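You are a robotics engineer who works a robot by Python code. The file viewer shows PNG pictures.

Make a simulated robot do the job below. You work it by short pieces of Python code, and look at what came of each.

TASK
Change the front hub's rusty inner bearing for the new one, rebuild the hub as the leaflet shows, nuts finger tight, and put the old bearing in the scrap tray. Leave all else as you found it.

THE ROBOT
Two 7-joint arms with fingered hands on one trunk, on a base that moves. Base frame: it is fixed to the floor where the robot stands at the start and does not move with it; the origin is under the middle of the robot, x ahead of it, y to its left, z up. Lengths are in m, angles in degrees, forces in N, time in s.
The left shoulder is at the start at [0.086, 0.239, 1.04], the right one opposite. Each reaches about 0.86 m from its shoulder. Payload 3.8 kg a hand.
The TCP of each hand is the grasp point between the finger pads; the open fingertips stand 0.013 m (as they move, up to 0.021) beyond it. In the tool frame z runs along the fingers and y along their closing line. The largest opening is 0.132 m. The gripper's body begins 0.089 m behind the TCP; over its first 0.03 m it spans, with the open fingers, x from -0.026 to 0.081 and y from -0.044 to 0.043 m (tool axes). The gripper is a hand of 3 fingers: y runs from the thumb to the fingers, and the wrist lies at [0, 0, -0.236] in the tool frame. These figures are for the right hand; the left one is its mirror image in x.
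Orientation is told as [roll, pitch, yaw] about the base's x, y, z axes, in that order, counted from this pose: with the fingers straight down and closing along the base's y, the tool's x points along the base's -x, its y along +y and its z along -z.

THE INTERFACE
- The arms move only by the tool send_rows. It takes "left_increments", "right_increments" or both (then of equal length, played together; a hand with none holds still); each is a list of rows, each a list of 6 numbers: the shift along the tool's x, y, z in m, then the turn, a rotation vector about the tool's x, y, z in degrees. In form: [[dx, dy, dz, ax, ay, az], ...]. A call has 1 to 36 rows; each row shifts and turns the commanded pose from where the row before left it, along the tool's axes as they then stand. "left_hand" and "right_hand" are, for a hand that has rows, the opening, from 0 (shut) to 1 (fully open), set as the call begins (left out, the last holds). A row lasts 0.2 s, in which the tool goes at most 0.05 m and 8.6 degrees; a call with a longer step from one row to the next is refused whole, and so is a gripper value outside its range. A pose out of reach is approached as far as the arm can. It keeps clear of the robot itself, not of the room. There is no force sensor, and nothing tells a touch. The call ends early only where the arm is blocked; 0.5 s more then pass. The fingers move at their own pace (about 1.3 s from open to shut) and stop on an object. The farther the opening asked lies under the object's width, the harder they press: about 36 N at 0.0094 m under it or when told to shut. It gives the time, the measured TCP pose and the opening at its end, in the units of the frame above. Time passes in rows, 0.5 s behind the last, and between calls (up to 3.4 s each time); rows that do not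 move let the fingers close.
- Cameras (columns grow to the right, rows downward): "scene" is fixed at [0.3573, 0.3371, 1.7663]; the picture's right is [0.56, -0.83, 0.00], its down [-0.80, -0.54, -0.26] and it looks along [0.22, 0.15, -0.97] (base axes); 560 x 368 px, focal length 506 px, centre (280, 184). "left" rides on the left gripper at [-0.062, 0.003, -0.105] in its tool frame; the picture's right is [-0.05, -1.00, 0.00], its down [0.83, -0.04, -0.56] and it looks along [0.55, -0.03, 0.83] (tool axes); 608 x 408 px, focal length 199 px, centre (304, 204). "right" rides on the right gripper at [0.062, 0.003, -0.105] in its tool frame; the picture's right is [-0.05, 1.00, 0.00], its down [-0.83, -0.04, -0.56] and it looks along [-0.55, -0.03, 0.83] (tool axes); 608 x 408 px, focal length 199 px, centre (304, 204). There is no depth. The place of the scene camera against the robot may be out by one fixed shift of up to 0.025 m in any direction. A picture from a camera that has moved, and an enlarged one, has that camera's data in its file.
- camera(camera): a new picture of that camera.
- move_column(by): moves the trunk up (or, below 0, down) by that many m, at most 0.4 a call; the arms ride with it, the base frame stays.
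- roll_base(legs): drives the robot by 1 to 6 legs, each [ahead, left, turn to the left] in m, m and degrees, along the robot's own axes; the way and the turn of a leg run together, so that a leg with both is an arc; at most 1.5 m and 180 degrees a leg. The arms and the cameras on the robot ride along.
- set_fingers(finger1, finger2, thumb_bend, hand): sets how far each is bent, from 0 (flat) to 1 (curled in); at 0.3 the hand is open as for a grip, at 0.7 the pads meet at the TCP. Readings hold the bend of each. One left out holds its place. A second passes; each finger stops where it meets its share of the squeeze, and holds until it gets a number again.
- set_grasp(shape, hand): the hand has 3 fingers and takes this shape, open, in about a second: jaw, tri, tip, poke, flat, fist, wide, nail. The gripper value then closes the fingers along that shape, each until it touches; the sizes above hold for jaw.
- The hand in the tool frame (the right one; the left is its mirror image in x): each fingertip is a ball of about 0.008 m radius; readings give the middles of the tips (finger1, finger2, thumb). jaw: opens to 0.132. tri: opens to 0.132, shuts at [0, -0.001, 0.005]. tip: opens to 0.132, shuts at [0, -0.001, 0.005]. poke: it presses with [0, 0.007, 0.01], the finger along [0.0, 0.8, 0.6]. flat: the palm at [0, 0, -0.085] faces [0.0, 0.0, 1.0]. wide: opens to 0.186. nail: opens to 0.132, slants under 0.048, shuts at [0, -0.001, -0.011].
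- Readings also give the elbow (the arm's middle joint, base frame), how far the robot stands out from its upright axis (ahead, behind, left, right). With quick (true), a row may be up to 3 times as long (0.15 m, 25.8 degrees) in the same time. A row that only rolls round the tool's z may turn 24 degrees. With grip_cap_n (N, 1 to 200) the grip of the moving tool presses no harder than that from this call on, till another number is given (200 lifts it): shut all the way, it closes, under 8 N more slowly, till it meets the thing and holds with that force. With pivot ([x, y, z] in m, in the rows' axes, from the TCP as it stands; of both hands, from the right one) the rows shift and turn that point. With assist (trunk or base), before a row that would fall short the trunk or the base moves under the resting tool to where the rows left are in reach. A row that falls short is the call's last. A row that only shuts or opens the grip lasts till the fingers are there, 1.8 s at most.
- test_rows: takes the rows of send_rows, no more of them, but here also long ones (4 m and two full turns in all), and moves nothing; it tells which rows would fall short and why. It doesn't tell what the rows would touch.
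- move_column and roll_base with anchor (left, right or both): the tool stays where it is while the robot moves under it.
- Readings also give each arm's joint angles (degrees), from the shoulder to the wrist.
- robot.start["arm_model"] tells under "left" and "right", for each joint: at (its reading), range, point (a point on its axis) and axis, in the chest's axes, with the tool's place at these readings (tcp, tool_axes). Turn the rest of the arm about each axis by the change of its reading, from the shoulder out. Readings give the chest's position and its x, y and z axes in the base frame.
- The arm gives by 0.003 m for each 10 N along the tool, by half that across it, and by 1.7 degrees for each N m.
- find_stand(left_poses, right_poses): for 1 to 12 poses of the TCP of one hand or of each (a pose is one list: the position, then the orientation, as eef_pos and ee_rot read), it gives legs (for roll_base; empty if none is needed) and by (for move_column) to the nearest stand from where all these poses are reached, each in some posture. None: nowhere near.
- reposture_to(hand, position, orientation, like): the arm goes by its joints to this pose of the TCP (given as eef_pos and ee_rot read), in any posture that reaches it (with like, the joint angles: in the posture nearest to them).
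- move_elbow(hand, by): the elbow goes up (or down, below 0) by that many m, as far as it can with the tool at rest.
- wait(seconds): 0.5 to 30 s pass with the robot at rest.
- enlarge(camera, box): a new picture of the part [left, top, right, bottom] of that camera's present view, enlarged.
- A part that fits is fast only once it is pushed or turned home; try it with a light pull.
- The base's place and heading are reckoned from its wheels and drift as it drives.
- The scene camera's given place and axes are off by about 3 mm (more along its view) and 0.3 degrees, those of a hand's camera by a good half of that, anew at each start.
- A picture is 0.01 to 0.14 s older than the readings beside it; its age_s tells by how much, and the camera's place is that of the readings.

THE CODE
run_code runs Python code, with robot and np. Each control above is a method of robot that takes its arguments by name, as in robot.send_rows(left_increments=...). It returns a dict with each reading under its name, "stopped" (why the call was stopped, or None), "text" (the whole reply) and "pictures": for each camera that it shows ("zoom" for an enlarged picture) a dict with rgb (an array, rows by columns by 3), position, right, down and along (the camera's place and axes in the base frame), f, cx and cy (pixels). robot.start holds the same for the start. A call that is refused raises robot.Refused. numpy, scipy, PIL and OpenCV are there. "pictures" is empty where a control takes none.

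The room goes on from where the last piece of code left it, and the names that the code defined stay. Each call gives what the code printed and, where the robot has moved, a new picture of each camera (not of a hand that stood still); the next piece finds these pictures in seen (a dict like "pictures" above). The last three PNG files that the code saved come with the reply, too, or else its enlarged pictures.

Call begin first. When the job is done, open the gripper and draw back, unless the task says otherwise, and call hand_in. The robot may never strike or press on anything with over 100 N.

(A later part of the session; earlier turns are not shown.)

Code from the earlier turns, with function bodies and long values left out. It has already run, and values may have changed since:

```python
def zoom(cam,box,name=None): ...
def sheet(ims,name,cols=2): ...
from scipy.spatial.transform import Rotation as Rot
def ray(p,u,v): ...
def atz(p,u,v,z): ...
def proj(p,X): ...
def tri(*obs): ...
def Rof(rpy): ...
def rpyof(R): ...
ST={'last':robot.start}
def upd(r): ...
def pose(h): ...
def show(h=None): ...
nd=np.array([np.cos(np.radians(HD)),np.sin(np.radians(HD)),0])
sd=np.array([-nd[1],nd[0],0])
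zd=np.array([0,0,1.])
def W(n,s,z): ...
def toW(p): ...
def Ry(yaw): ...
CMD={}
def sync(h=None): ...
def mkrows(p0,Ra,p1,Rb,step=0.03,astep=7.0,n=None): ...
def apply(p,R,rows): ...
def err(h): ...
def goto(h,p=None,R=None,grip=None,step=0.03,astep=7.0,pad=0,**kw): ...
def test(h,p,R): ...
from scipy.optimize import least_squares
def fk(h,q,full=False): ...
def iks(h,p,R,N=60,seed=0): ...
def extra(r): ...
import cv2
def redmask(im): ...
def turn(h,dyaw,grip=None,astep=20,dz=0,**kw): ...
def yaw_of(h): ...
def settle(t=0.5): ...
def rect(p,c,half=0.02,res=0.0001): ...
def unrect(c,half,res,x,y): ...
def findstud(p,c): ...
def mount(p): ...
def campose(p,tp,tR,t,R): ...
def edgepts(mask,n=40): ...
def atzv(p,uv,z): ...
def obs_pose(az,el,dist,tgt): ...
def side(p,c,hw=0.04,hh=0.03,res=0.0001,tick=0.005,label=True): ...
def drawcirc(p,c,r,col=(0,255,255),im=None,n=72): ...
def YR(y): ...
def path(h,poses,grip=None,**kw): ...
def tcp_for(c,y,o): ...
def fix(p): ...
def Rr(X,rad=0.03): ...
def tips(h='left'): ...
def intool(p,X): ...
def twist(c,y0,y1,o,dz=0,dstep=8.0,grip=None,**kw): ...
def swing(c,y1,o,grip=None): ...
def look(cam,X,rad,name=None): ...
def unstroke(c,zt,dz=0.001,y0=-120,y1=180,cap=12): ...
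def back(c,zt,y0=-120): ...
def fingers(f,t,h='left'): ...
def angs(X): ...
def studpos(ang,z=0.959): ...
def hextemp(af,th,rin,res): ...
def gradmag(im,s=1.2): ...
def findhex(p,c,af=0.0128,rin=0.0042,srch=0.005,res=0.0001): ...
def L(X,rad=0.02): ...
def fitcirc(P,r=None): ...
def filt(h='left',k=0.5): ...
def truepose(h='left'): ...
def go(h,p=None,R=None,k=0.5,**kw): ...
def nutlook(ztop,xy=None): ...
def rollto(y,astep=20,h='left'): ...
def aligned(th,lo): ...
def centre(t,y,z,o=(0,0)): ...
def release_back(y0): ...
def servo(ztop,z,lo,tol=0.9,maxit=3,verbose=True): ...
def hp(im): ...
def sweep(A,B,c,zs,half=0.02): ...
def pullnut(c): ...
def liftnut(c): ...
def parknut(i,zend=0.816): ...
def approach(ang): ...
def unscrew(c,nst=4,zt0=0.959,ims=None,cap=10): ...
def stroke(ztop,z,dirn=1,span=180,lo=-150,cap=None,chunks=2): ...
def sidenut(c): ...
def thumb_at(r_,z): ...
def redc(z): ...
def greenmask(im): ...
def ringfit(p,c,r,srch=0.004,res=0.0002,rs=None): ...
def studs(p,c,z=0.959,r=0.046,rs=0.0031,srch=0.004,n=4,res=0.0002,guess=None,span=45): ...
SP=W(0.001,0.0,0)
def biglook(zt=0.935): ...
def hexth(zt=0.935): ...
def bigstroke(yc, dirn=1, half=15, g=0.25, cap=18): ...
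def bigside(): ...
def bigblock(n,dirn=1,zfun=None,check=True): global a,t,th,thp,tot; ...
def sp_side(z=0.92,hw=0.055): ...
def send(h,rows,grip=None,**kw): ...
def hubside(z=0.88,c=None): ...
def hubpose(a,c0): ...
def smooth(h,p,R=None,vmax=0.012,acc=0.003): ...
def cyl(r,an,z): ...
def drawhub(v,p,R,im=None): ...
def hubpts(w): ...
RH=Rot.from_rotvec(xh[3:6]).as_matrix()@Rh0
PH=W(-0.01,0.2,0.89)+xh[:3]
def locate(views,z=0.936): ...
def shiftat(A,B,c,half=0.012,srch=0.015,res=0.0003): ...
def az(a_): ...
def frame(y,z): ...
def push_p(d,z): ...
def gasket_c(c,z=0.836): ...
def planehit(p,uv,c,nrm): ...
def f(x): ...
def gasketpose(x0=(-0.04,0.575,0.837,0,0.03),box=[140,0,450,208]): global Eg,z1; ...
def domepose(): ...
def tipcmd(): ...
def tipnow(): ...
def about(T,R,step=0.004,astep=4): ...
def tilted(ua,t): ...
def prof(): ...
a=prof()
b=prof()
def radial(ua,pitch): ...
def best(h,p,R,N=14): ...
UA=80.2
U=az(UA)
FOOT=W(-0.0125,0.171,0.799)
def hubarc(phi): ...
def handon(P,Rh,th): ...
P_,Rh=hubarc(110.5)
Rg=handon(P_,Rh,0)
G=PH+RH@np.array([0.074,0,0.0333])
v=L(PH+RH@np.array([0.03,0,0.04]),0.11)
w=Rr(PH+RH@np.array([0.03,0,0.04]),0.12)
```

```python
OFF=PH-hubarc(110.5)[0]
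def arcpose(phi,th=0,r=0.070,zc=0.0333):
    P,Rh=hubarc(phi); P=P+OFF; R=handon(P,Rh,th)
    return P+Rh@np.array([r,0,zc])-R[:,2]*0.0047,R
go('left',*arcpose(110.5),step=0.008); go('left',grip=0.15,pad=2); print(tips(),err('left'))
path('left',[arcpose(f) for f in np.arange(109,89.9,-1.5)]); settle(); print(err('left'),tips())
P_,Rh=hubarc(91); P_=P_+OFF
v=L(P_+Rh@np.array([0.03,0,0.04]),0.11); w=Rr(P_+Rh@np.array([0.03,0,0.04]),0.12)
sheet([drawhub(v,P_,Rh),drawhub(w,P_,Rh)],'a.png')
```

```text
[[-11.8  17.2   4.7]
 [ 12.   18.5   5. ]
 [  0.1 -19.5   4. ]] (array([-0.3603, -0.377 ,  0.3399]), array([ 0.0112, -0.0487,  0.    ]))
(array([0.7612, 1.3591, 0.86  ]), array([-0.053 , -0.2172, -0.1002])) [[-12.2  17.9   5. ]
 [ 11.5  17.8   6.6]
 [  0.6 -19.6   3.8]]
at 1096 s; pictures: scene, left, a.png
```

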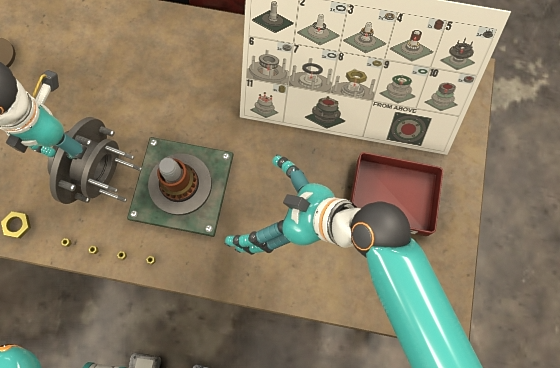

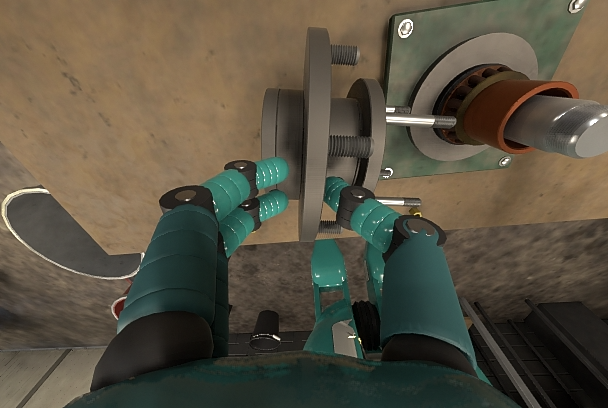

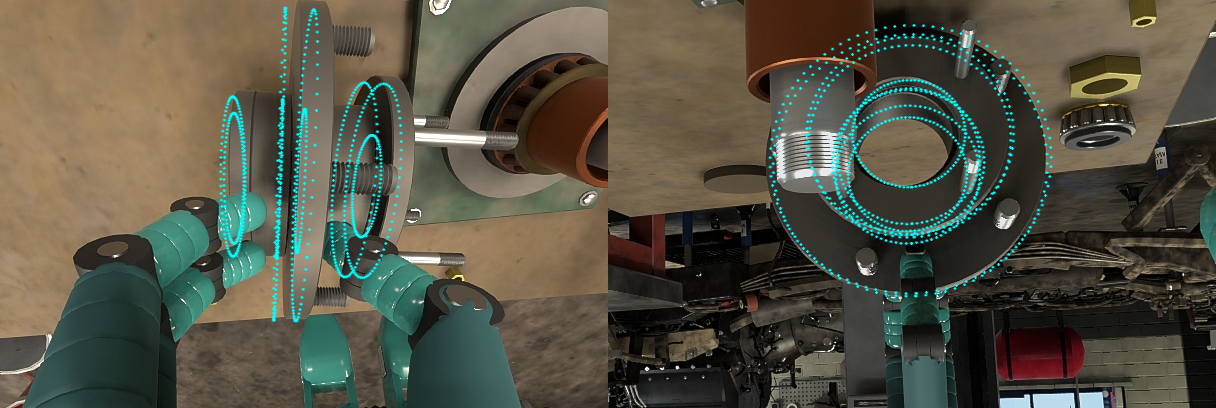

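```python
path('left',[arcpose(f) for f in np.arange(89,64.9,-1.2)],grip=0.11,grip_cap_n=25); settle(); print(err('left'),tips())
P_,Rh=hubarc(65); P_=P_+OFF
v=L(P_+Rh@np.array([0.03,0,0.04]),0.11); w=Rr(P_+Rh@np.array([0.03,0,0.04]),0.12)
sheet([drawhub(v,P_,Rh),drawhub(w,P_,Rh)],'a.png')
```

```text
(array([ 0.8866,  2.1352, -2.7431]), array([-0.2172,  0.053 , -0.0998])) [[-12.5  14.2   5.4]
 [ 11.2  14.6   5.6]
 [  0.9 -16.1   3.7]]
at 1105 s; pictures: scene, left, a.png
```

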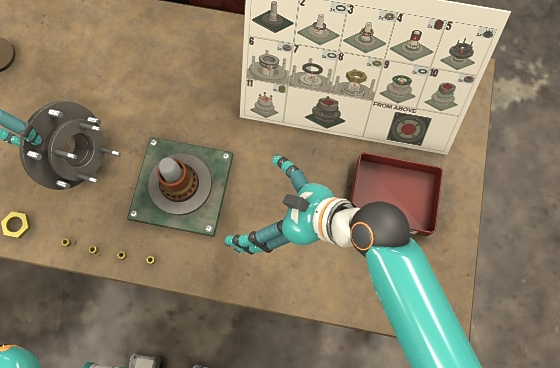

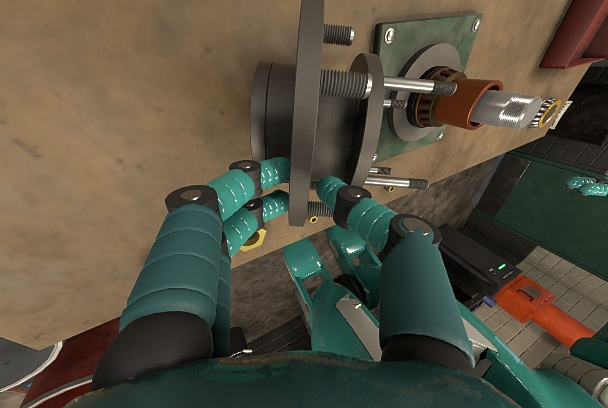

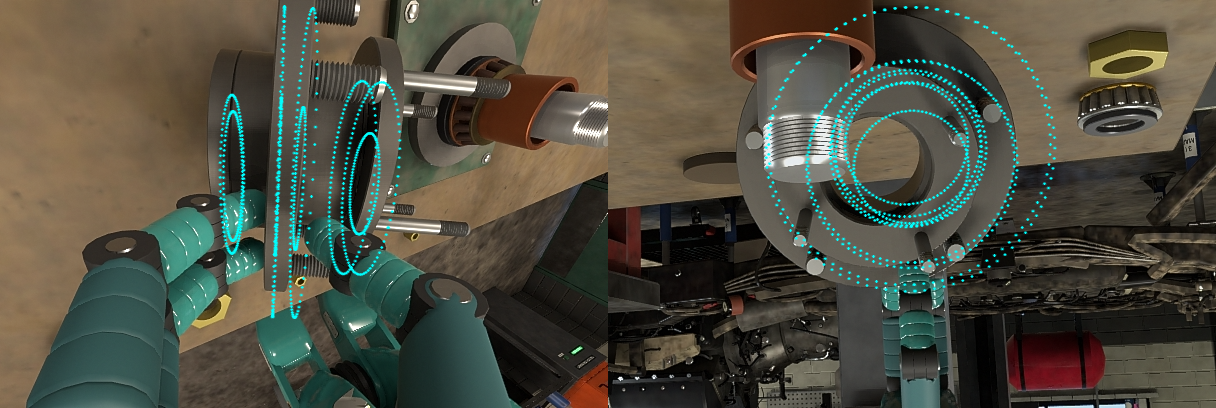

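```python
settle(1.0); print(err('left'))
c=P_+Rh@np.array([0.0,-0.02,0.06])
v=L(c,0.13); w=Rr(c,0.12); s_=look('scene',c,0.11)
sheet([v['rgb'],w['rgb'],cv2.resize(s_['rgb'],(608,400))],'a.png'); print(s_['rgb'].shape)
```

```text
(array([ 0.8866,  2.1352, -2.8431]), array([-0.2172,  0.053 , -0.0998]))
(368, 560, 3)
at 1106 s; pictures: scene, a.png
```

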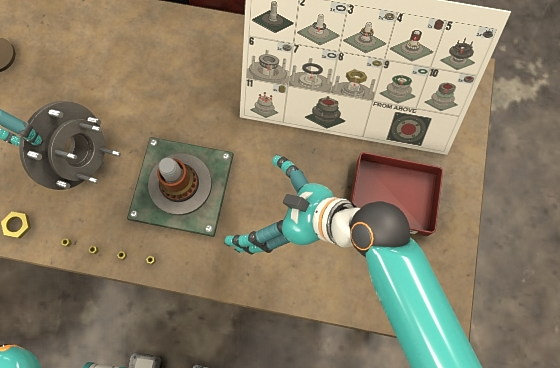

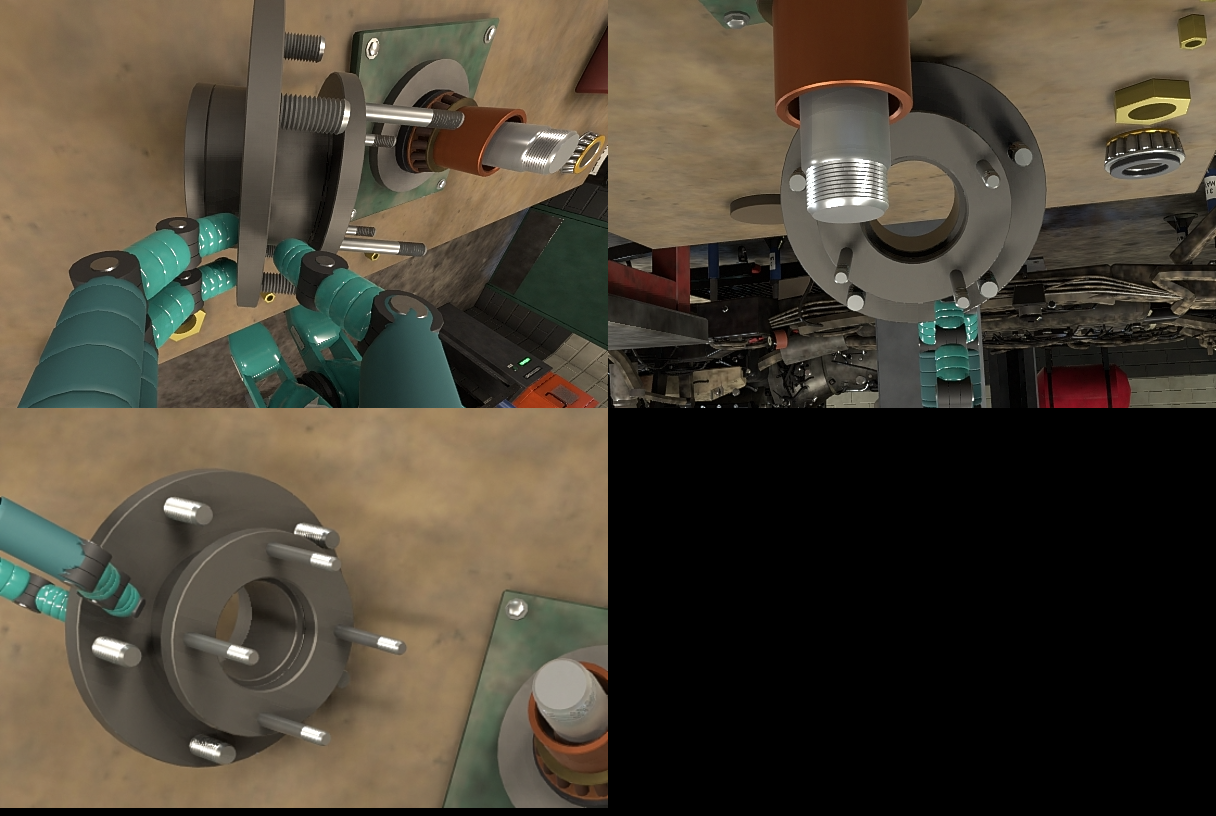

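```python
def fithub(obs,P0_,R0_):
    def res(x):
        R=Rot.from_rotvec(x[3:]).as_matrix()@R0_; P=P0_+x[:3]
        return np.concatenate([proj(v_,P+R@X)-np.array(uv) for v_,X,uv in obs])
    s=least_squares(res,np.zeros(6),x_scale=[.01]*3+[.1]*3)
    print('res',s.fun.round(1)); return P0_+s.x[:3],Rot.from_rotvec(s.x[3:]).as_matrix()@R0_
LS=lambda a:cyl(.046,a,.137); WS=lambda a:cyl(.07,a,.0655)
obs=[(w,LS(-45),(233,277)),(w,LS(45),(355,302)),(w,LS(135),(384,181)),(w,WS(-18),(248,302)),(w,WS(54),(381,289)),(w,WS(126),(416,157)),(w,WS(-90),(189,182)),
 (v,LS(-45),(463,119)),(v,LS(45),(424,249)),(v,LS(135),(376,231)),(v,LS(-135),(395,140)),(v,WS(-18),(347,116)),(v,WS(-90),(323,48))]
PH2,RH2=fithub(obs,P_,Rh)
a=RH2[:,2]; print(toW(PH2),[a@nd,a@sd,a[2]],'phi',np.degrees(np.arccos(a[2])),'ua',np.degrees(np.arctan2(-a@sd,-a@nd)))
up=zd-a*a[2]; up/=np.linalg.norm(up); print('up ang',np.degrees(np.arctan2(up@RH2[:,1],up@RH2[:,0])))
print('foot',toW(PH2-0.083*up+0.027*a))
Pl,Rl=pose('left')
for t_ in tips():
    q=RH2.T@(Pl+Rl@t_/1000-PH2); print(np.hypot(*q[:2]).round(4),np.degrees(np.arctan2(q[1],q[0])).round(1),q[2].round(4))
sheet([drawhub(v,PH2,RH2),drawhub(w,PH2,RH2)],'a.png')
```

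```text
res [ 0.4  0.2  2.  -0.1  3.  -2.5 -1.6  2.2  0.9  1.1 -0.3 -1.8 -1.2  0.2  1.1  2.   4.  -1.4  0.7 -0.7  1.2  1.5 -2.5 -1.8 -3.6 -1.6]
[0.0235 0.2423 0.8574] [np.float64(-0.18867542316490202), np.float64(-0.8894520990964205), np.float64(0.4162649974553671)] phi 65.40099531030388 ua 78.02363542094366
up ang 14.704782950532476
foot [0.0112 0.1845 0.7931]
0.0676 21.6 0.0209
0.0738 40.2 0.0213
0.0719 31.2 0.0516
at 1106 s; pictures: a.png
```

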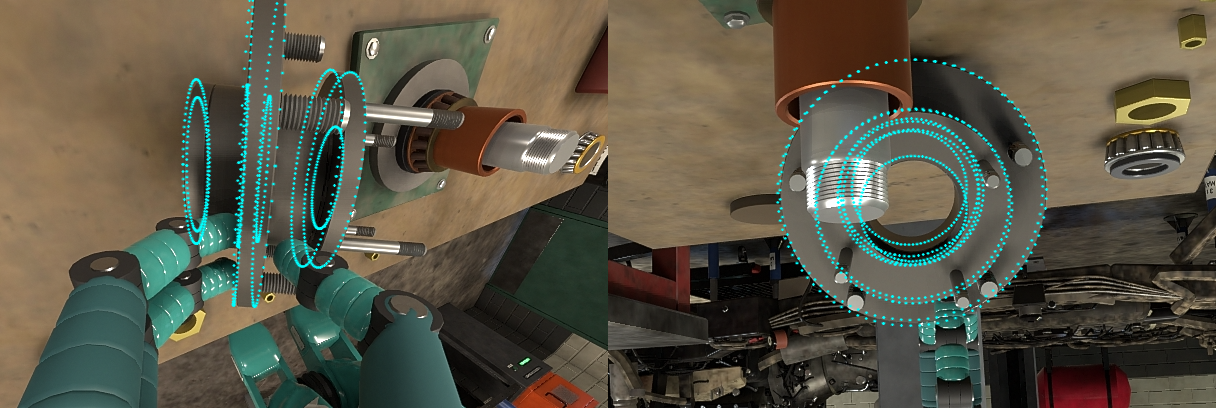

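```python
sync('left'); go('left',grip=0.055,pad=2,grip_cap_n=25); print(tips(),err('left'))
a0=RH2[:,2]; phi0=np.degrees(np.arccos(a0[2])); U2=-(a0-zd*a0[2]); U2/=np.linalg.norm(U2); K=np.cross(zd,U2)
up0=up.copy(); F1=PH2-0.082*up0+0.027*a0
Pl0,Rl0=CMD['left']; fm=Pl0+Rl0@np.array([0,0.0133,0.005]); qf=RH2.T@(fm-PH2)
def hub2(phi):
    Rr_=Rot.from_rotvec(K*np.radians(phi0-phi)).as_matrix(); a=Rr_@a0; x=Rr_@up0
    pc=np.degrees(np.arctan2(0.027,0.036))
    P=F1+0.082*x-0.027*a if phi>=pc else F1+0.045*U2+0.046*x
    return P+zd*(0.799-F1[2])*(phi0-phi)/phi0,Rr_@RH2
def arc2(phi,th):
    P,Rh=hub2(phi); R=Rot.from_rotvec(K*np.radians(phi0-phi-th)).as_matrix()@Rl0
    return P+Rh@qf-R@np.array([0,0.0142/np.cos(np.radians(th))-0.0009,0.005]),R
thf=lambda phi:27*np.clip((55-phi)/50,0,1)
print(hub2(0)[1][:,2],toW(hub2(0)[0]),toW(arc2(0,27)[0]),arc2(0,27)[1][:,2], arc2(phi0,0)[0]-Pl0)
path('left',[arc2(f,thf(f)) for f in np.linspace(phi0,30,22)[1:]]); settle(); print(err('left'),tips()); show('left')
P_,Rh=hub2(30)
v=L(P_+Rh@np.array([0.03,0,0.04]),0.13); w=Rr(P_+Rh@np.array([0.0,0,0.04]),0.12)
sheet([drawhub(v,P_,Rh),drawhub(w,P_,Rh)],'a.png')
```

```text
[[-12.   13.2   5.5]
 [ 12.   13.9   4.5]
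 [  0.4  -9.8   1.8]] (array([-0.1,  0.3,  0.3]), array([ 0.0377,  0.0598, -0.0001]))
[-0.  0.  1.] [0.0302 0.2739 0.799 ] [0.0241 0.3422 0.8367] [ 0.1794 -0.8771 -0.4455] [0. 0. 0.]
(array([-0.3123, -0.1538,  0.6952]), array([-0.132 , -0.1464,  0.4081])) [[-12.   13.2   5.5]
 [ 12.   13.9   4.5]
 [  0.5  -9.2   1.9]]
left [0.3734, 0.9409, 0.8868] [-47.2, 0.8, 13.0] w 0.0117 j [68.1, 60.9, -64.6, 60.9, -45.8, 78.9, -96.8] el [0.0552, 1.0329, 1.1191]
at 1112 s; pictures: scene, left, a.png
```

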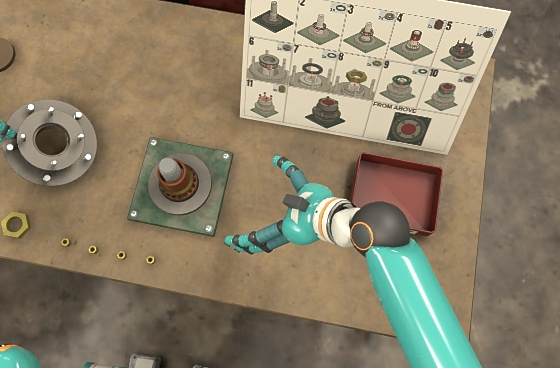

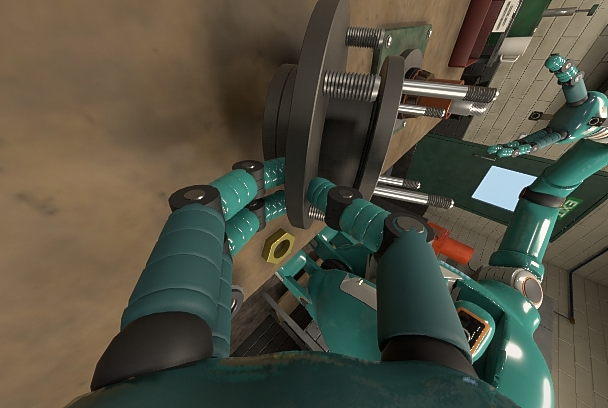

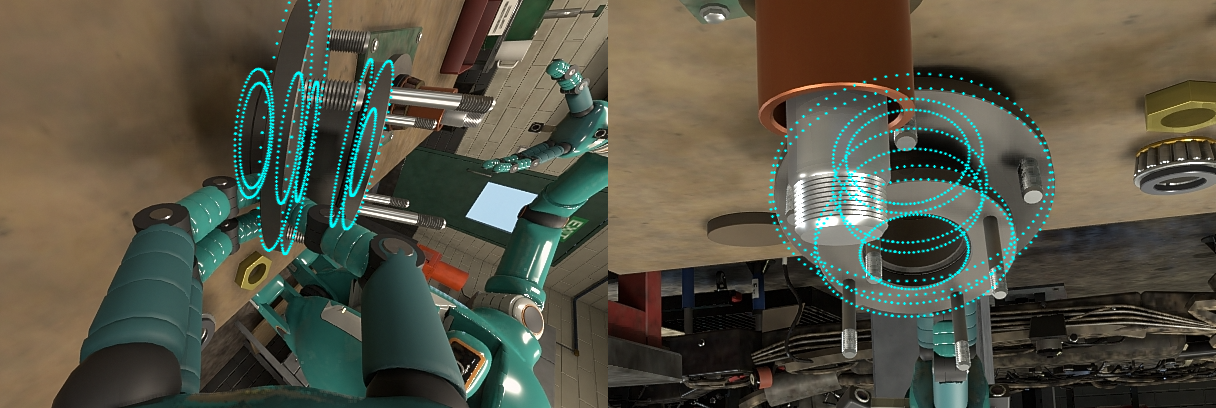

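```python
path('left',[arc2(f,thf(f)) for f in np.linspace(30,3,20)[1:]]); settle(); print(err('left'),tips()); show('left')
P_,Rh=hub2(3)
v=L(P_+Rh@np.array([0.03,0,0.04]),0.13); w=Rr(P_+Rh@np.array([0.0,0,0.04]),0.12)
sheet([drawhub(v,P_,Rh),drawhub(w,P_,Rh)],'a.png')
```

```text
(array([-1.1248, -0.5609, -1.268 ]), array([-0.1557, -0.0596,  0.0743])) [[-11.3  14.4   5. ]
 [ 11.8  15.7   6.3]
 [  0.3  -7.7   0.3]]
left [0.3675, 0.9676, 0.841] [-60.7, 1.3, 12.4] w 0.0122 j [68.1, 41.1, -62.5, 13.9, -40.3, 101.6, -120.8] el [0.1294, 0.969, 1.0614]
at 1117 s; pictures: scene, left, a.png
```

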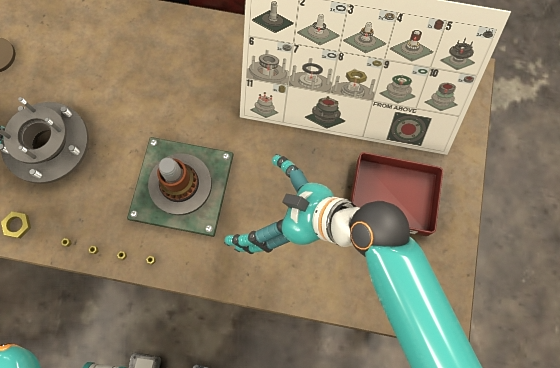

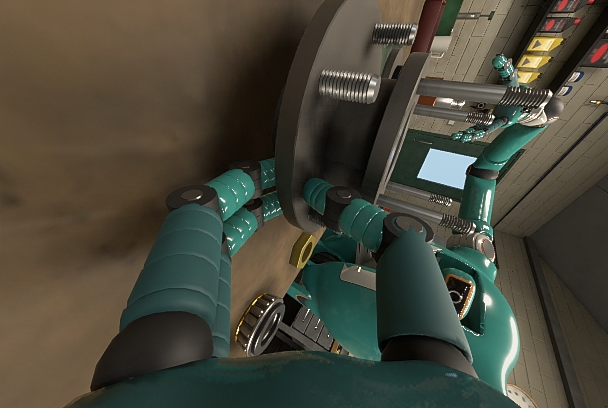

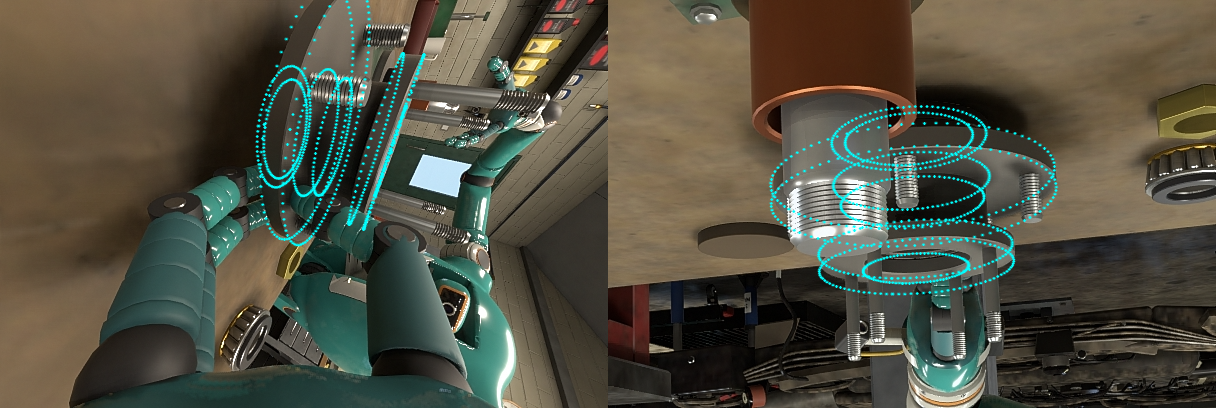

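```python
p_,R_=CMD['left']
go('left',p_-zd*0.004,step=0.001); settle(); print(err('left'),tips()); show('left'); print(tipnow())
p_,R_=CMD['left']
print(test('left',p_+U2*0.03,R_))
print(test('left',p_+U2*0.03,Rot.from_rotvec(zd*np.radians(20)).as_matrix()@R_))
print(ST['last']['chest position'])
P_,Rh=hub2(0)
v=L(P_+Rh@np.array([0.03,0,0.04]),0.13); w=Rr(P_+Rh@np.array([0.0,0,0.04]),0.12)
sheet([drawhub(v,P_,Rh),drawhub(w,P_,Rh)],'a.png')
```

```text
(array([-2.1124, -0.4304, -0.434 ]), array([-0.0563, -0.1276,  0.087 ])) [[-11.3  14.4   5. ]
 [ 12.   15.5   4.6]
 [ -0.1  -8.    1.2]]
left [0.3658, 0.9673, 0.8389] [-60.7, 1.1, 12.5] w 0.013 j [68.8, 40.4, -68.2, 12.0, -35.0, 101.8, -122.1] el [0.1308, 0.9669, 1.0625]
[array([0.032 , 0.3411, 0.8237]), array([0.0092, 0.3461, 0.8234]), array([0.02  , 0.3355, 0.8453])]
left hand would fall short: row 1 (row 1: the arm is stretched; short by 0.031 m and 0.0 degrees; the last pose is in reach with the trunk moved by -0.1 m; with assist the robot looks for a place from which the rows are in reach)
left fingertips at the last pose, as now bent (base frame): [[0.374, 1.001, 0.824], [0.35, 0.996, 0.824], [0.364, 0.991, 0.846]]
every row is in reach
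left fingertips at the last pose, as now bent (base frame): [[0.371, 1.004, 0.824], [0.351, 0.991, 0.824], [0.366, 0.991, 0.846]]
[-0.0174, 0.5077, 1.1753]
at 1119 s; pictures: scene, a.png
```

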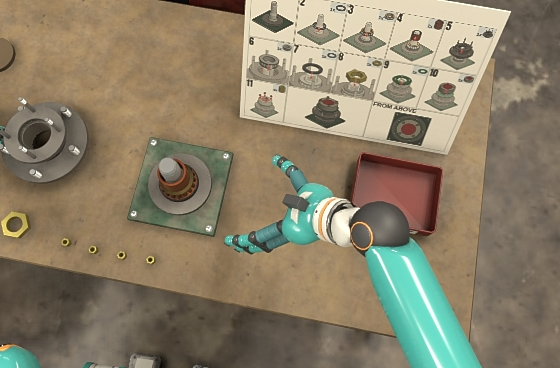

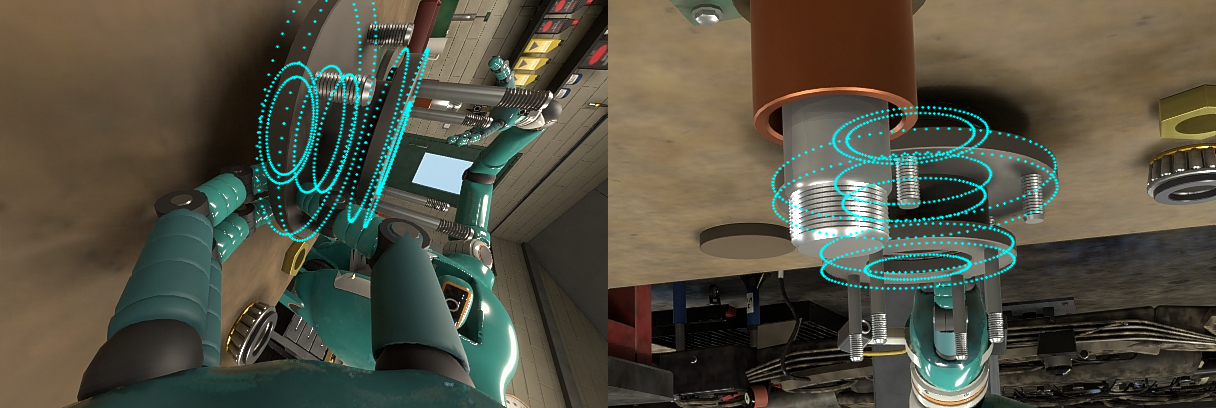

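```python
r=upd(robot.move_column(by=-0.07,anchor='both')); print(extra(r)); show(); print(err('left'),err('right'),r['chest position'],r['chest axes'],r['stands out'])
sync(); print(tipnow())
```

```text
['left hand out of reach, approached as far as the arm can: row 1']
left [0.3659, 0.9673, 0.8389] [-60.7, 1.1, 12.5] w 0.013 j [68.8, 40.4, -68.2, 12.0, -35.0, 101.8, -122.1] el [0.1308, 0.9669, 1.0625]
right [0.5039, 0.4736, 0.984] [0.0, -46.2, 98.1] w 0.1317 j [49.1, 83.3, -39.7, 105.9, 123.0, -55.3, -144.0] el [0.3432, 0.0734, 1.1618]
(array([-2.0124, -0.4304, -0.434 ]), array([-0.0563, -0.1276,  0.087 ])) (array([1. , 1.2, 0.2]), array([-0.198 , -0.0282,  0.    ])) [-0.0174, 0.5077, 1.1753] [[0.9082, 0.3792, -0.1772], [-0.3854, 0.9228, -0.0008], [0.1632, 0.069, 0.9842]] [0.631, 0.28, 0.533, 0.604]
[array([0.0321, 0.3411, 0.8237]), array([0.0093, 0.3461, 0.8234]), array([0.0201, 0.3355, 0.8453])]
at 1120 s; pictures: scene
```

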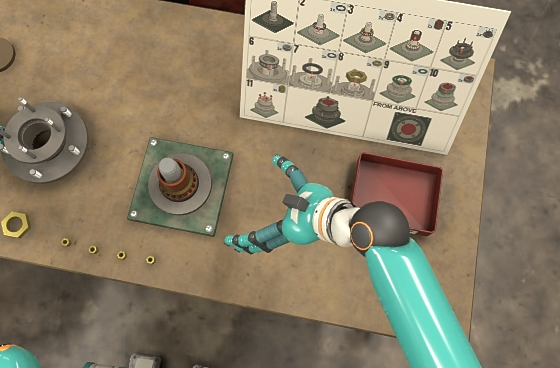

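```python
p_,R_=CMD['left']; Rz=lambda d:Rot.from_rotvec(zd*np.radians(d)).as_matrix()
go('left',p_,Rz(9)@R_,astep=2); show('left')
go('left',p_-zd*0.0045,step=0.001); settle(); print(err('left'),tips()); show('left'); print(tipnow())
P_,Rh=hub2(0)
v=L(P_+Rh@np.array([0.03,0,0.04]),0.13); w=Rr(P_+Rh@np.array([0.0,0,0.04]),0.12)
sheet([drawhub(v,P_,Rh),drawhub(w,P_,Rh)],'a.png')
```

```text
left [0.367, 0.9666, 0.8388] [-60.7, 1.4, 20.7] w 0.0129 j [61.2, 55.0, -65.3, 42.7, -30.6, 82.7, -110.6] el [0.0561, 1.021, 1.0689]
(array([-0.15, -0.5 ,  2.25]), array([-0.0309, -0.1993, -0.0981])) [[-11.3  13.9   4.4]
 [ 11.5  14.1   3.6]
 [  0.   -9.8   1. ]]
left [0.3656, 0.9663, 0.8389] [-60.9, 0.9, 20.9] w 0.0143 j [60.8, 55.0, -65.0, 42.7, -30.4, 82.4, -111.1] el [0.0554, 1.0193, 1.0692]
[array([0.0313, 0.3422, 0.8244]), array([0.0085, 0.3437, 0.825 ]), array([0.0201, 0.334 , 0.847 ])]
at 1123 s; pictures: scene, left, a.png
```

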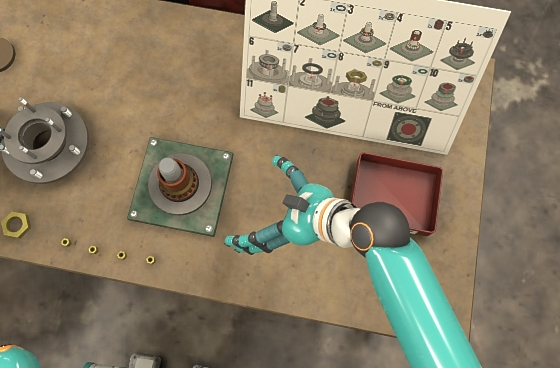

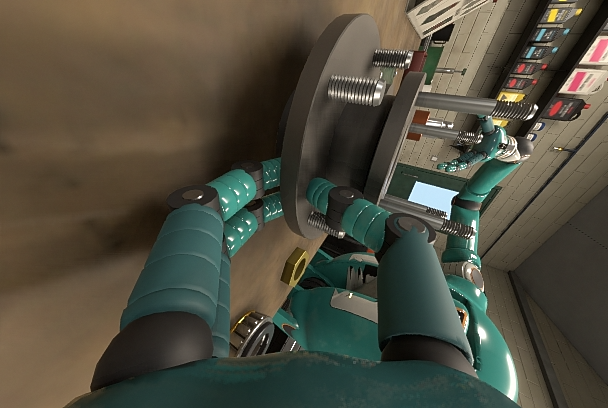

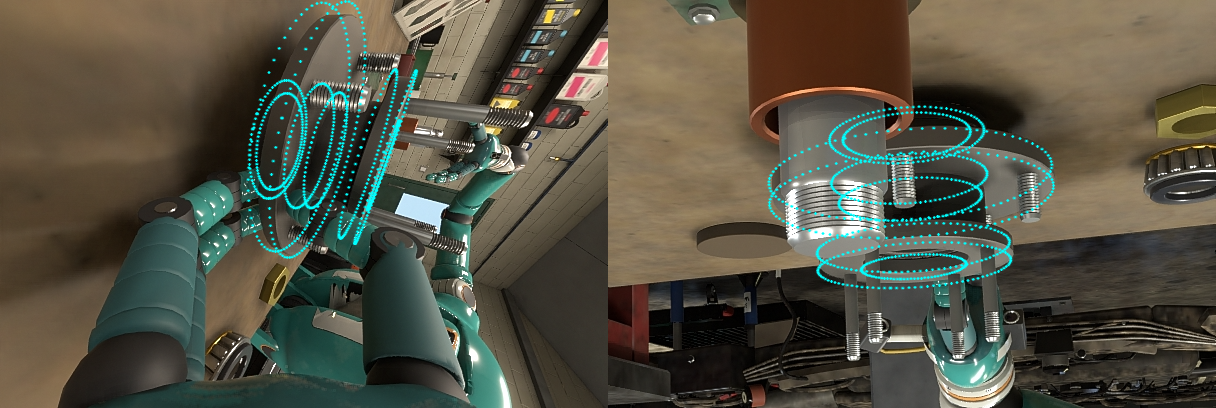

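```python
sync('left'); p_,R_=CMD['left']
go('left',p_,grip=0.15,pad=3); print(tipnow(),err('left'))
go('left',CMD['left'][0]+sd*0.03-nd*0.003,step=0.005); print(tipnow(),err('left'))
go('left',CMD['left'][0]+sd*0.01-nd*0.01+zd*0.06); show('left')
go('left',W(-0.01,0.29,1.03),YR(0),grip=1.0); settle(); show('left')
P_,Rh=hub2(0)
v=L(P_+Rh@np.array([0.0,0,0.06]),0.11); w=Rr(P_+Rh@np.array([0.0,0,0.06]),0.12)
sheet([drawhub(v,P_,Rh),drawhub(w,P_,Rh)],'a.png')
```

```text
[array([0.0333, 0.3422, 0.8201]), array([0.0102, 0.3433, 0.8208]), array([0.0214, 0.3322, 0.8472])] (array([ 0.85,  0.3 , -0.9 ]), array([0.3446, 0.079 , 0.1448]))
[array([0.03  , 0.3705, 0.8207]), array([0.0067, 0.3728, 0.822 ]), array([0.0185, 0.3615, 0.8472])] (array([ 0.5974, -0.6592, -0.15  ]), array([0.1543, 0.0862, 0.0723]))
left [0.3389, 0.9969, 0.8976] [-60.1, 1.1, 21.3] w 0.0201 j [61.0, 65.4, -62.6, 52.2, -29.8, 84.3, -106.3] el [0.018, 1.0459, 1.1075]
left [0.3577, 0.9095, 1.0299] [-0.2, 0.1, 22.9] w 0.132 j [101.6, 66.4, -80.0, 94.5, -76.4, 88.5, -40.2] el [0.0792, 1.0181, 1.2652]
at 1130 s; pictures: scene, left, a.png
```

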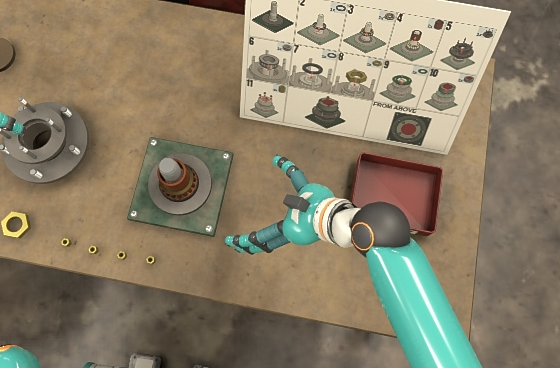

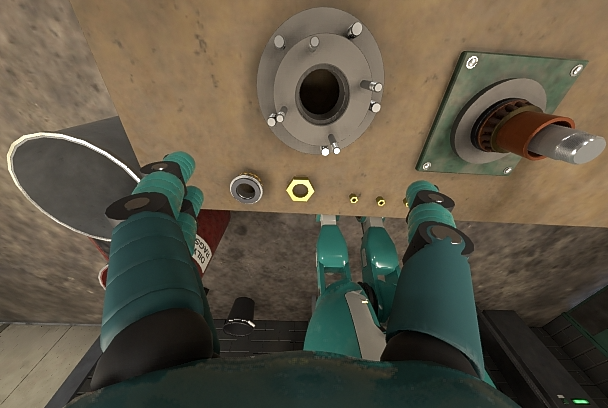

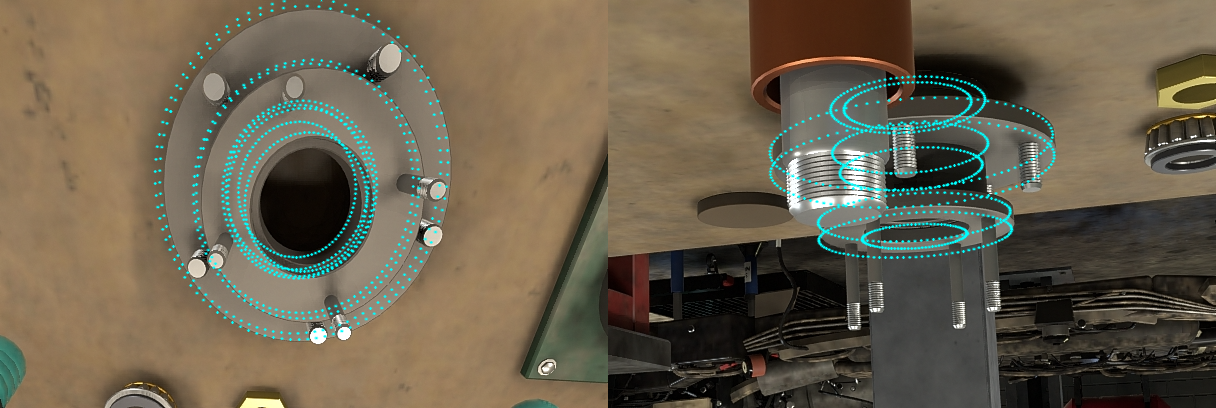

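```python
go('left',W(-0.01,0.12,1.04),YR(0),grip=0.7)
go('left',SP+zd*0.985,YR(0)); settle()
v=L(SP+zd*0.92,0.06); c=ringfit(v,SP+zd*0.936,0.013); print(c)
sheet([rect(v,SP+zd*0.936,0.04,0.0002),rect(v,SP+zd*0.895,0.04,0.0002),cv2.resize(sp_side(0.90,0.06),(400,400))],'a.png',3)
```

```text
(array([0.4792, 0.6454, 0.936 ]), 3.4657139778137207, array([[[226, 127,  74],
        [225, 125,  72],
        [225, 125,  73],
        ...,
        [155,  80,  38],
        [100,  43,   6],
        [100,  60,  26]],

       [[225, 125,  73],
        [226, 125,  72],
        [225, 125,  73],
        ...,
        [192, 109,  66],
        [125,  61,  24],
        [ 95,  50,  15]],

       [[225, 124,  72],
        [226, 124,  72],
        [226, 125,  73],
        ...,
        [218, 128,  83],
        [152,  82,  43],
        [ 96,  45,  11]],

       ...,

       [[134, 113,  86],
        [135, 114,  87],
        [137, 115,  88],
        ...,
        [140, 115,  85],
        [140, 115,  84],
        [140, 115,  84]],

       [[135, 113,  86],
        [136, 114,  87],
        [136, 114,  87],
        ...,
        [140, 115,  84],
        [139, 114,  83],
        [140, 115,  84]],

       [[136, 114,  86],
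        [136, 114,  87],
        [136, 114,  87],
        ...,
        [141, 116,  84],
        [140, 114,  83],
        [140, 115,  84]]], shape=(190, 190, 3), dtype=uint8))
at 1133 s; pictures: scene, left, a.png
```

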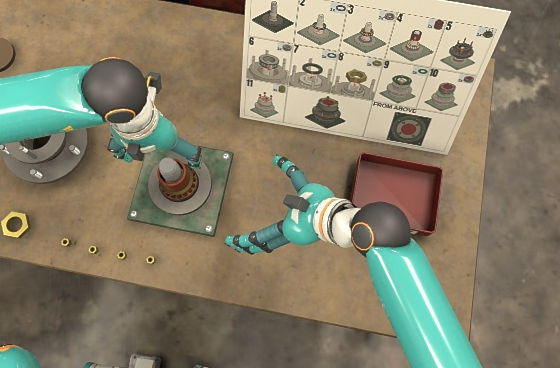

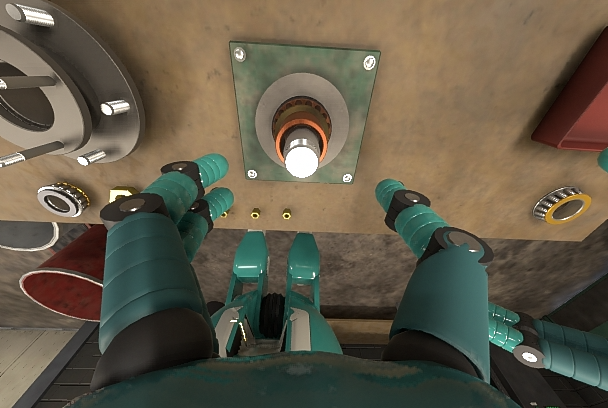

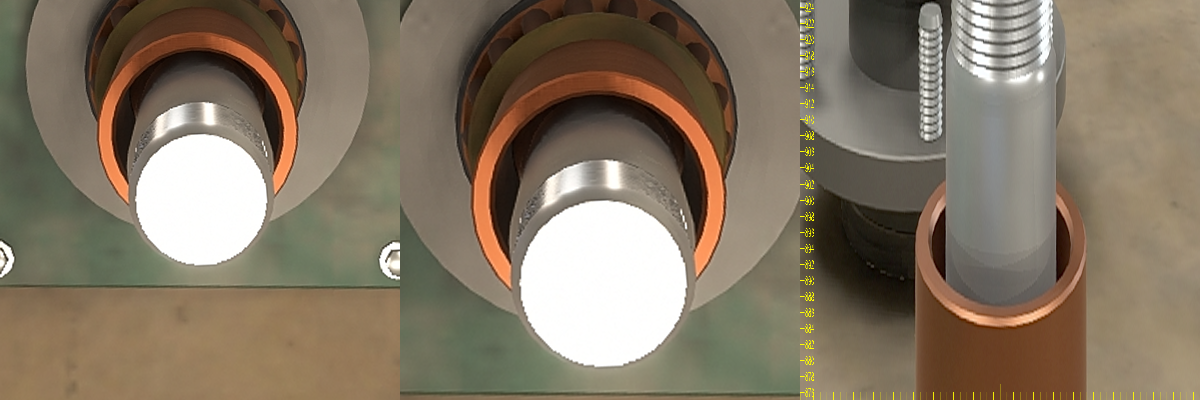

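```python
go('left',SP+zd*0.93,YR(0),grip=0.55); go('left',SP+zd*0.882,step=0.015)
go('left',grip=0.27,pad=3,grip_cap_n=20); print(tips(),err('left'))
go('left',SP+zd*0.90,step=0.004); print(err('left'))
a=sp_side(0.885,0.06)
go('left',SP+zd*0.99,step=0.008); settle(); print(err('left'),tips())
sheet([a,side(Rr(SP+zd*0.96,0.06),SP+zd*0.96,0.06,0.05,0.00025,0.005)],'a.png',2)
```

```text
[[-12.4  29.8   5. ]
 [ 12.   28.3   4.9]
 [  0.  -29.1   4.1]] (array([-0.2311, -0.3849, -0.4   ]), array([ 0.0096, -0.0231, -0.0625]))
(array([-0.0123,  0.6303,  1.25  ]), array([-0.0414, -0.0307,  0.0186]))
(array([-0.9623,  0.1803, -0.1   ]), array([-0.086 ,  0.0117,  0.0091])) [[-12.4  29.8   5. ]
 [ 12.   28.3   4.9]
 [  0.  -29.1   4.1]]
at 1142 s; pictures: scene, left, a.png
```

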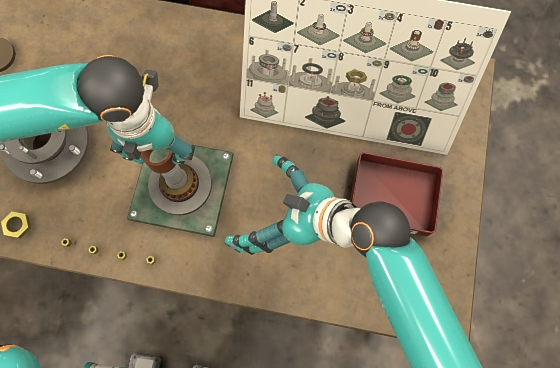

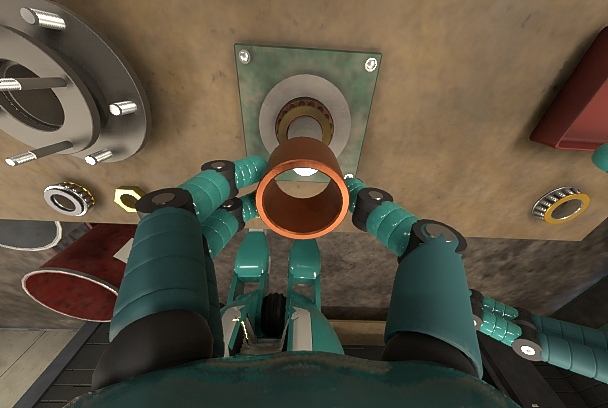

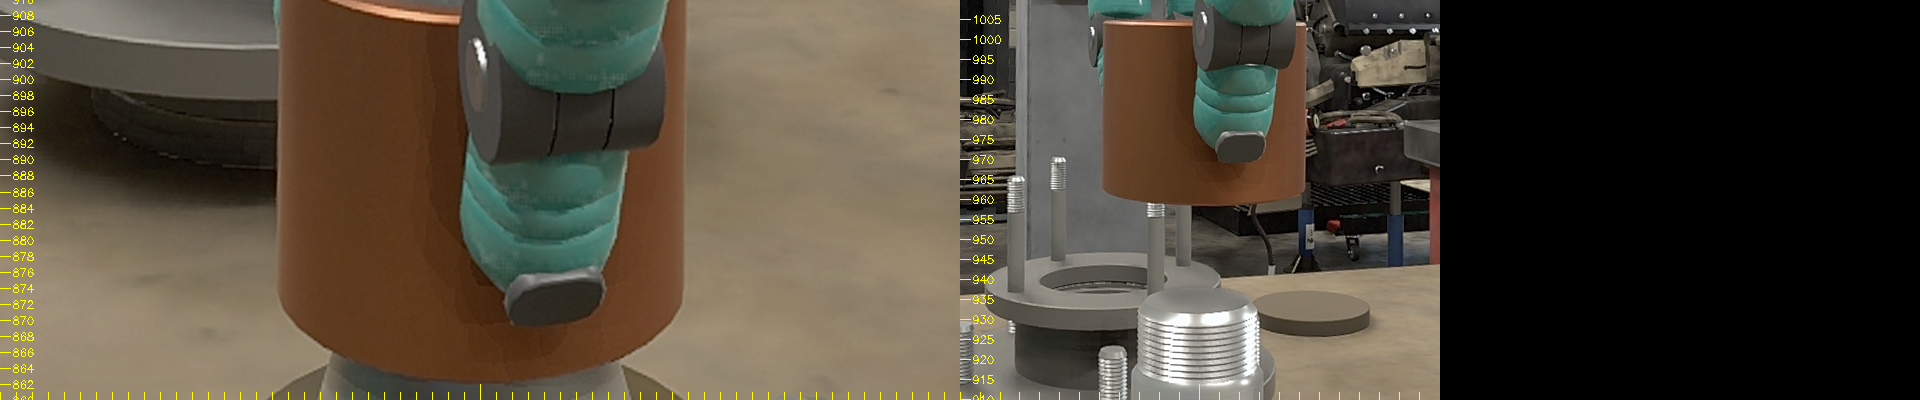

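```python
go('left',W(-0.02,0.22,1.03),YR(90)); settle()
w=Rr(SP+zd*0.85,0.06); print(toW(w['position']))
v=L(SP+zd*0.85,0.06); print(toW(v['position']))
sheet([side(w,SP+zd*0.845,0.06,0.04,0.0002,0.005),side(v,SP+zd*0.845,0.06,0.04,0.0002,0.005)],'a.png',2)
for y in [0,-45,-90,45]:
    for X in [W(0,0,0.85),W(0.02,-0.39,0.9),W(-0.11,-0.46,0.82)]:
        print(y,toW(X),best('right',X,YR(y))[:1])
```

```text
[-0.0762 -0.2819  1.0108]
[-0.0244  0.2808  1.1358]
0 [0.   0.   0.85] [(43, [95, 37, -91, 82, -87, 72, 154], [-0.15, -0.24, 1.18])]
0 [ 0.02 -0.39  0.9 ] [(45, [91, 76, -97, 73, -73, 70, 102], [-0.26, -0.42, 1.23])]
0 [-0.11 -0.46  0.82] [(51, [74, 93, -96, 92, 101, -55, -79], [-0.36, -0.48, 1.22])]
-45 [0.   0.   0.85] [(37, [89, 36, -81, 82, 86, -78, 19], [-0.15, -0.25, 1.15])]
-45 [ 0.02 -0.39  0.9 ] [(45, [92, 76, -98, 73, -72, 70, 147], [-0.26, -0.42, 1.23])]
-45 [-0.11 -0.46  0.82] [(52, [63, 93, -81, 92, -82, 58, 146], [-0.37, -0.48, 1.21])]
-90 [0.   0.   0.85] [(38, [89, 36, -83, 82, -93, 77, -116], [-0.15, -0.25, 1.15])]
-90 [ 0.02 -0.39  0.9 ] [(36, [77, 75, -73, 72, 96, -79, 14], [-0.27, -0.43, 1.19])]
-90 [-0.11 -0.46  0.82] [(51, [48, 92, -61, 91, 94, -64, 12], [-0.38, -0.49, 1.19])]
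45 [0.   0.   0.85] [(39, [106, 35, -108, 82, 107, -59, -73], [-0.15, -0.22, 1.23])]
45 [ 0.02 -0.39  0.9 ] [(43, [88, 76, -92, 73, 105, -72, -122], [-0.26, -0.42, 1.22])]
45 [-0.11 -0.46  0.82] [(52, [67, 93, -86, 92, 99, -57, -124], [-0.36, -0.48, 1.21])]
at 1145 s; pictures: scene, left, a.png
```

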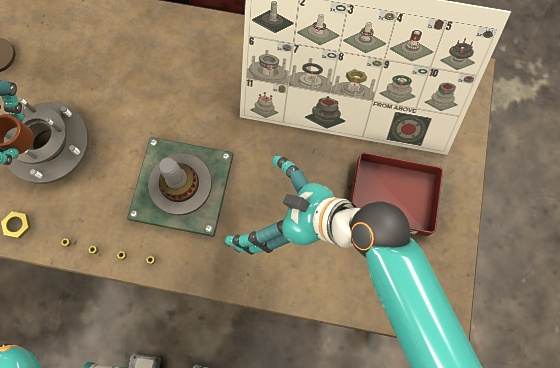

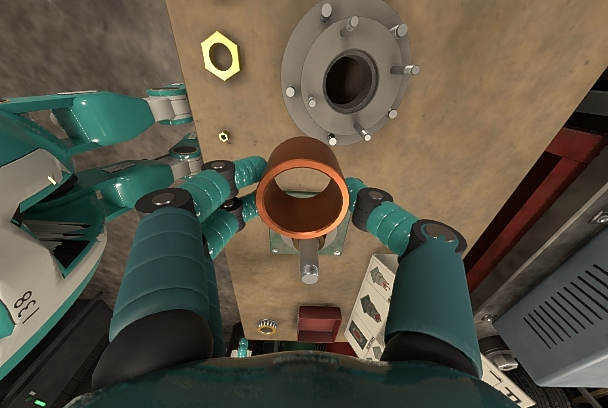

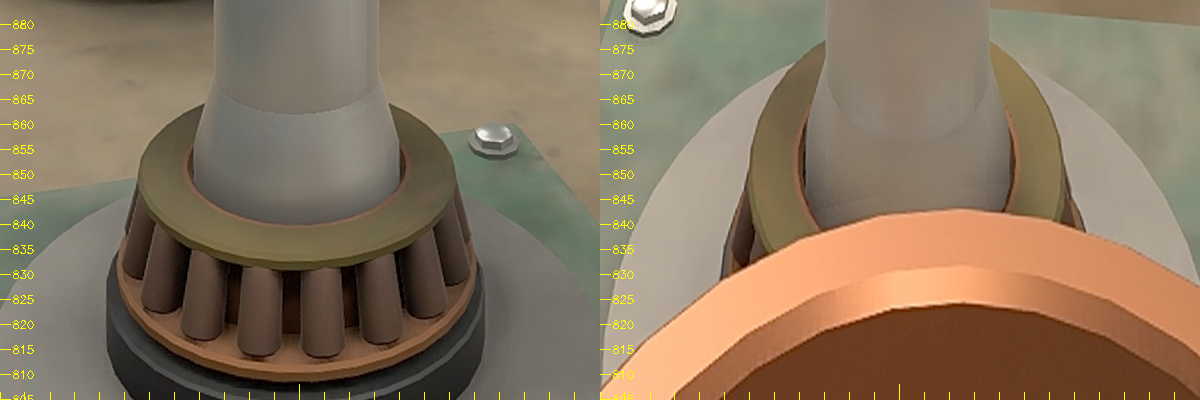

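```python
go('left',W(-0.03,0.24,1.03),YR(0))
sync('right'); print(test('right',W(-0.03,-0.12,1.02),YR(30)))
go('right',W(-0.03,-0.12,1.02),YR(30),grip=0.8); go('right',SP+zd*0.985,YR(0)); settle(); show()
w=Rr(SP+zd*0.92,0.06); c=ringfit(w,SP+zd*0.936,0.013); print(toW(c[0]),c[1])
v=L(SP+zd*0.93,0.1)
sheet([rect(w,SP+zd*0.936,0.04,0.0002),rect(w,SP+zd*0.852,0.04,0.0002),side(v,SP+zd*0.93,0.08,0.08,0.0004,0.01)],'a.png',3)
```

```text
every row is in reach
right fingertips at the last pose, as now bent (base frame): [[0.431, 0.559, 1.015], [0.446, 0.578, 1.015], [0.557, 0.478, 1.017]]
left [0.3584, 0.8548, 1.0266] [0.1, 0.3, 22.9] w 0.0424 j [104.8, 62.4, -81.3, 99.0, -75.5, 87.2, -31.5] el [0.1015, 1.004, 1.2712]
right [0.4815, 0.6462, 0.9825] [-0.1, 0.0, 22.5] w 0.1045 j [94.8, 39.5, -67.5, 84.0, 90.4, -94.7, -25.7] el [0.4358, 0.3534, 1.1943]
[-0.0019  0.0009  0.936 ] 2.4449665546417236
at 1153 s; pictures: scene, right, left, a.png
```

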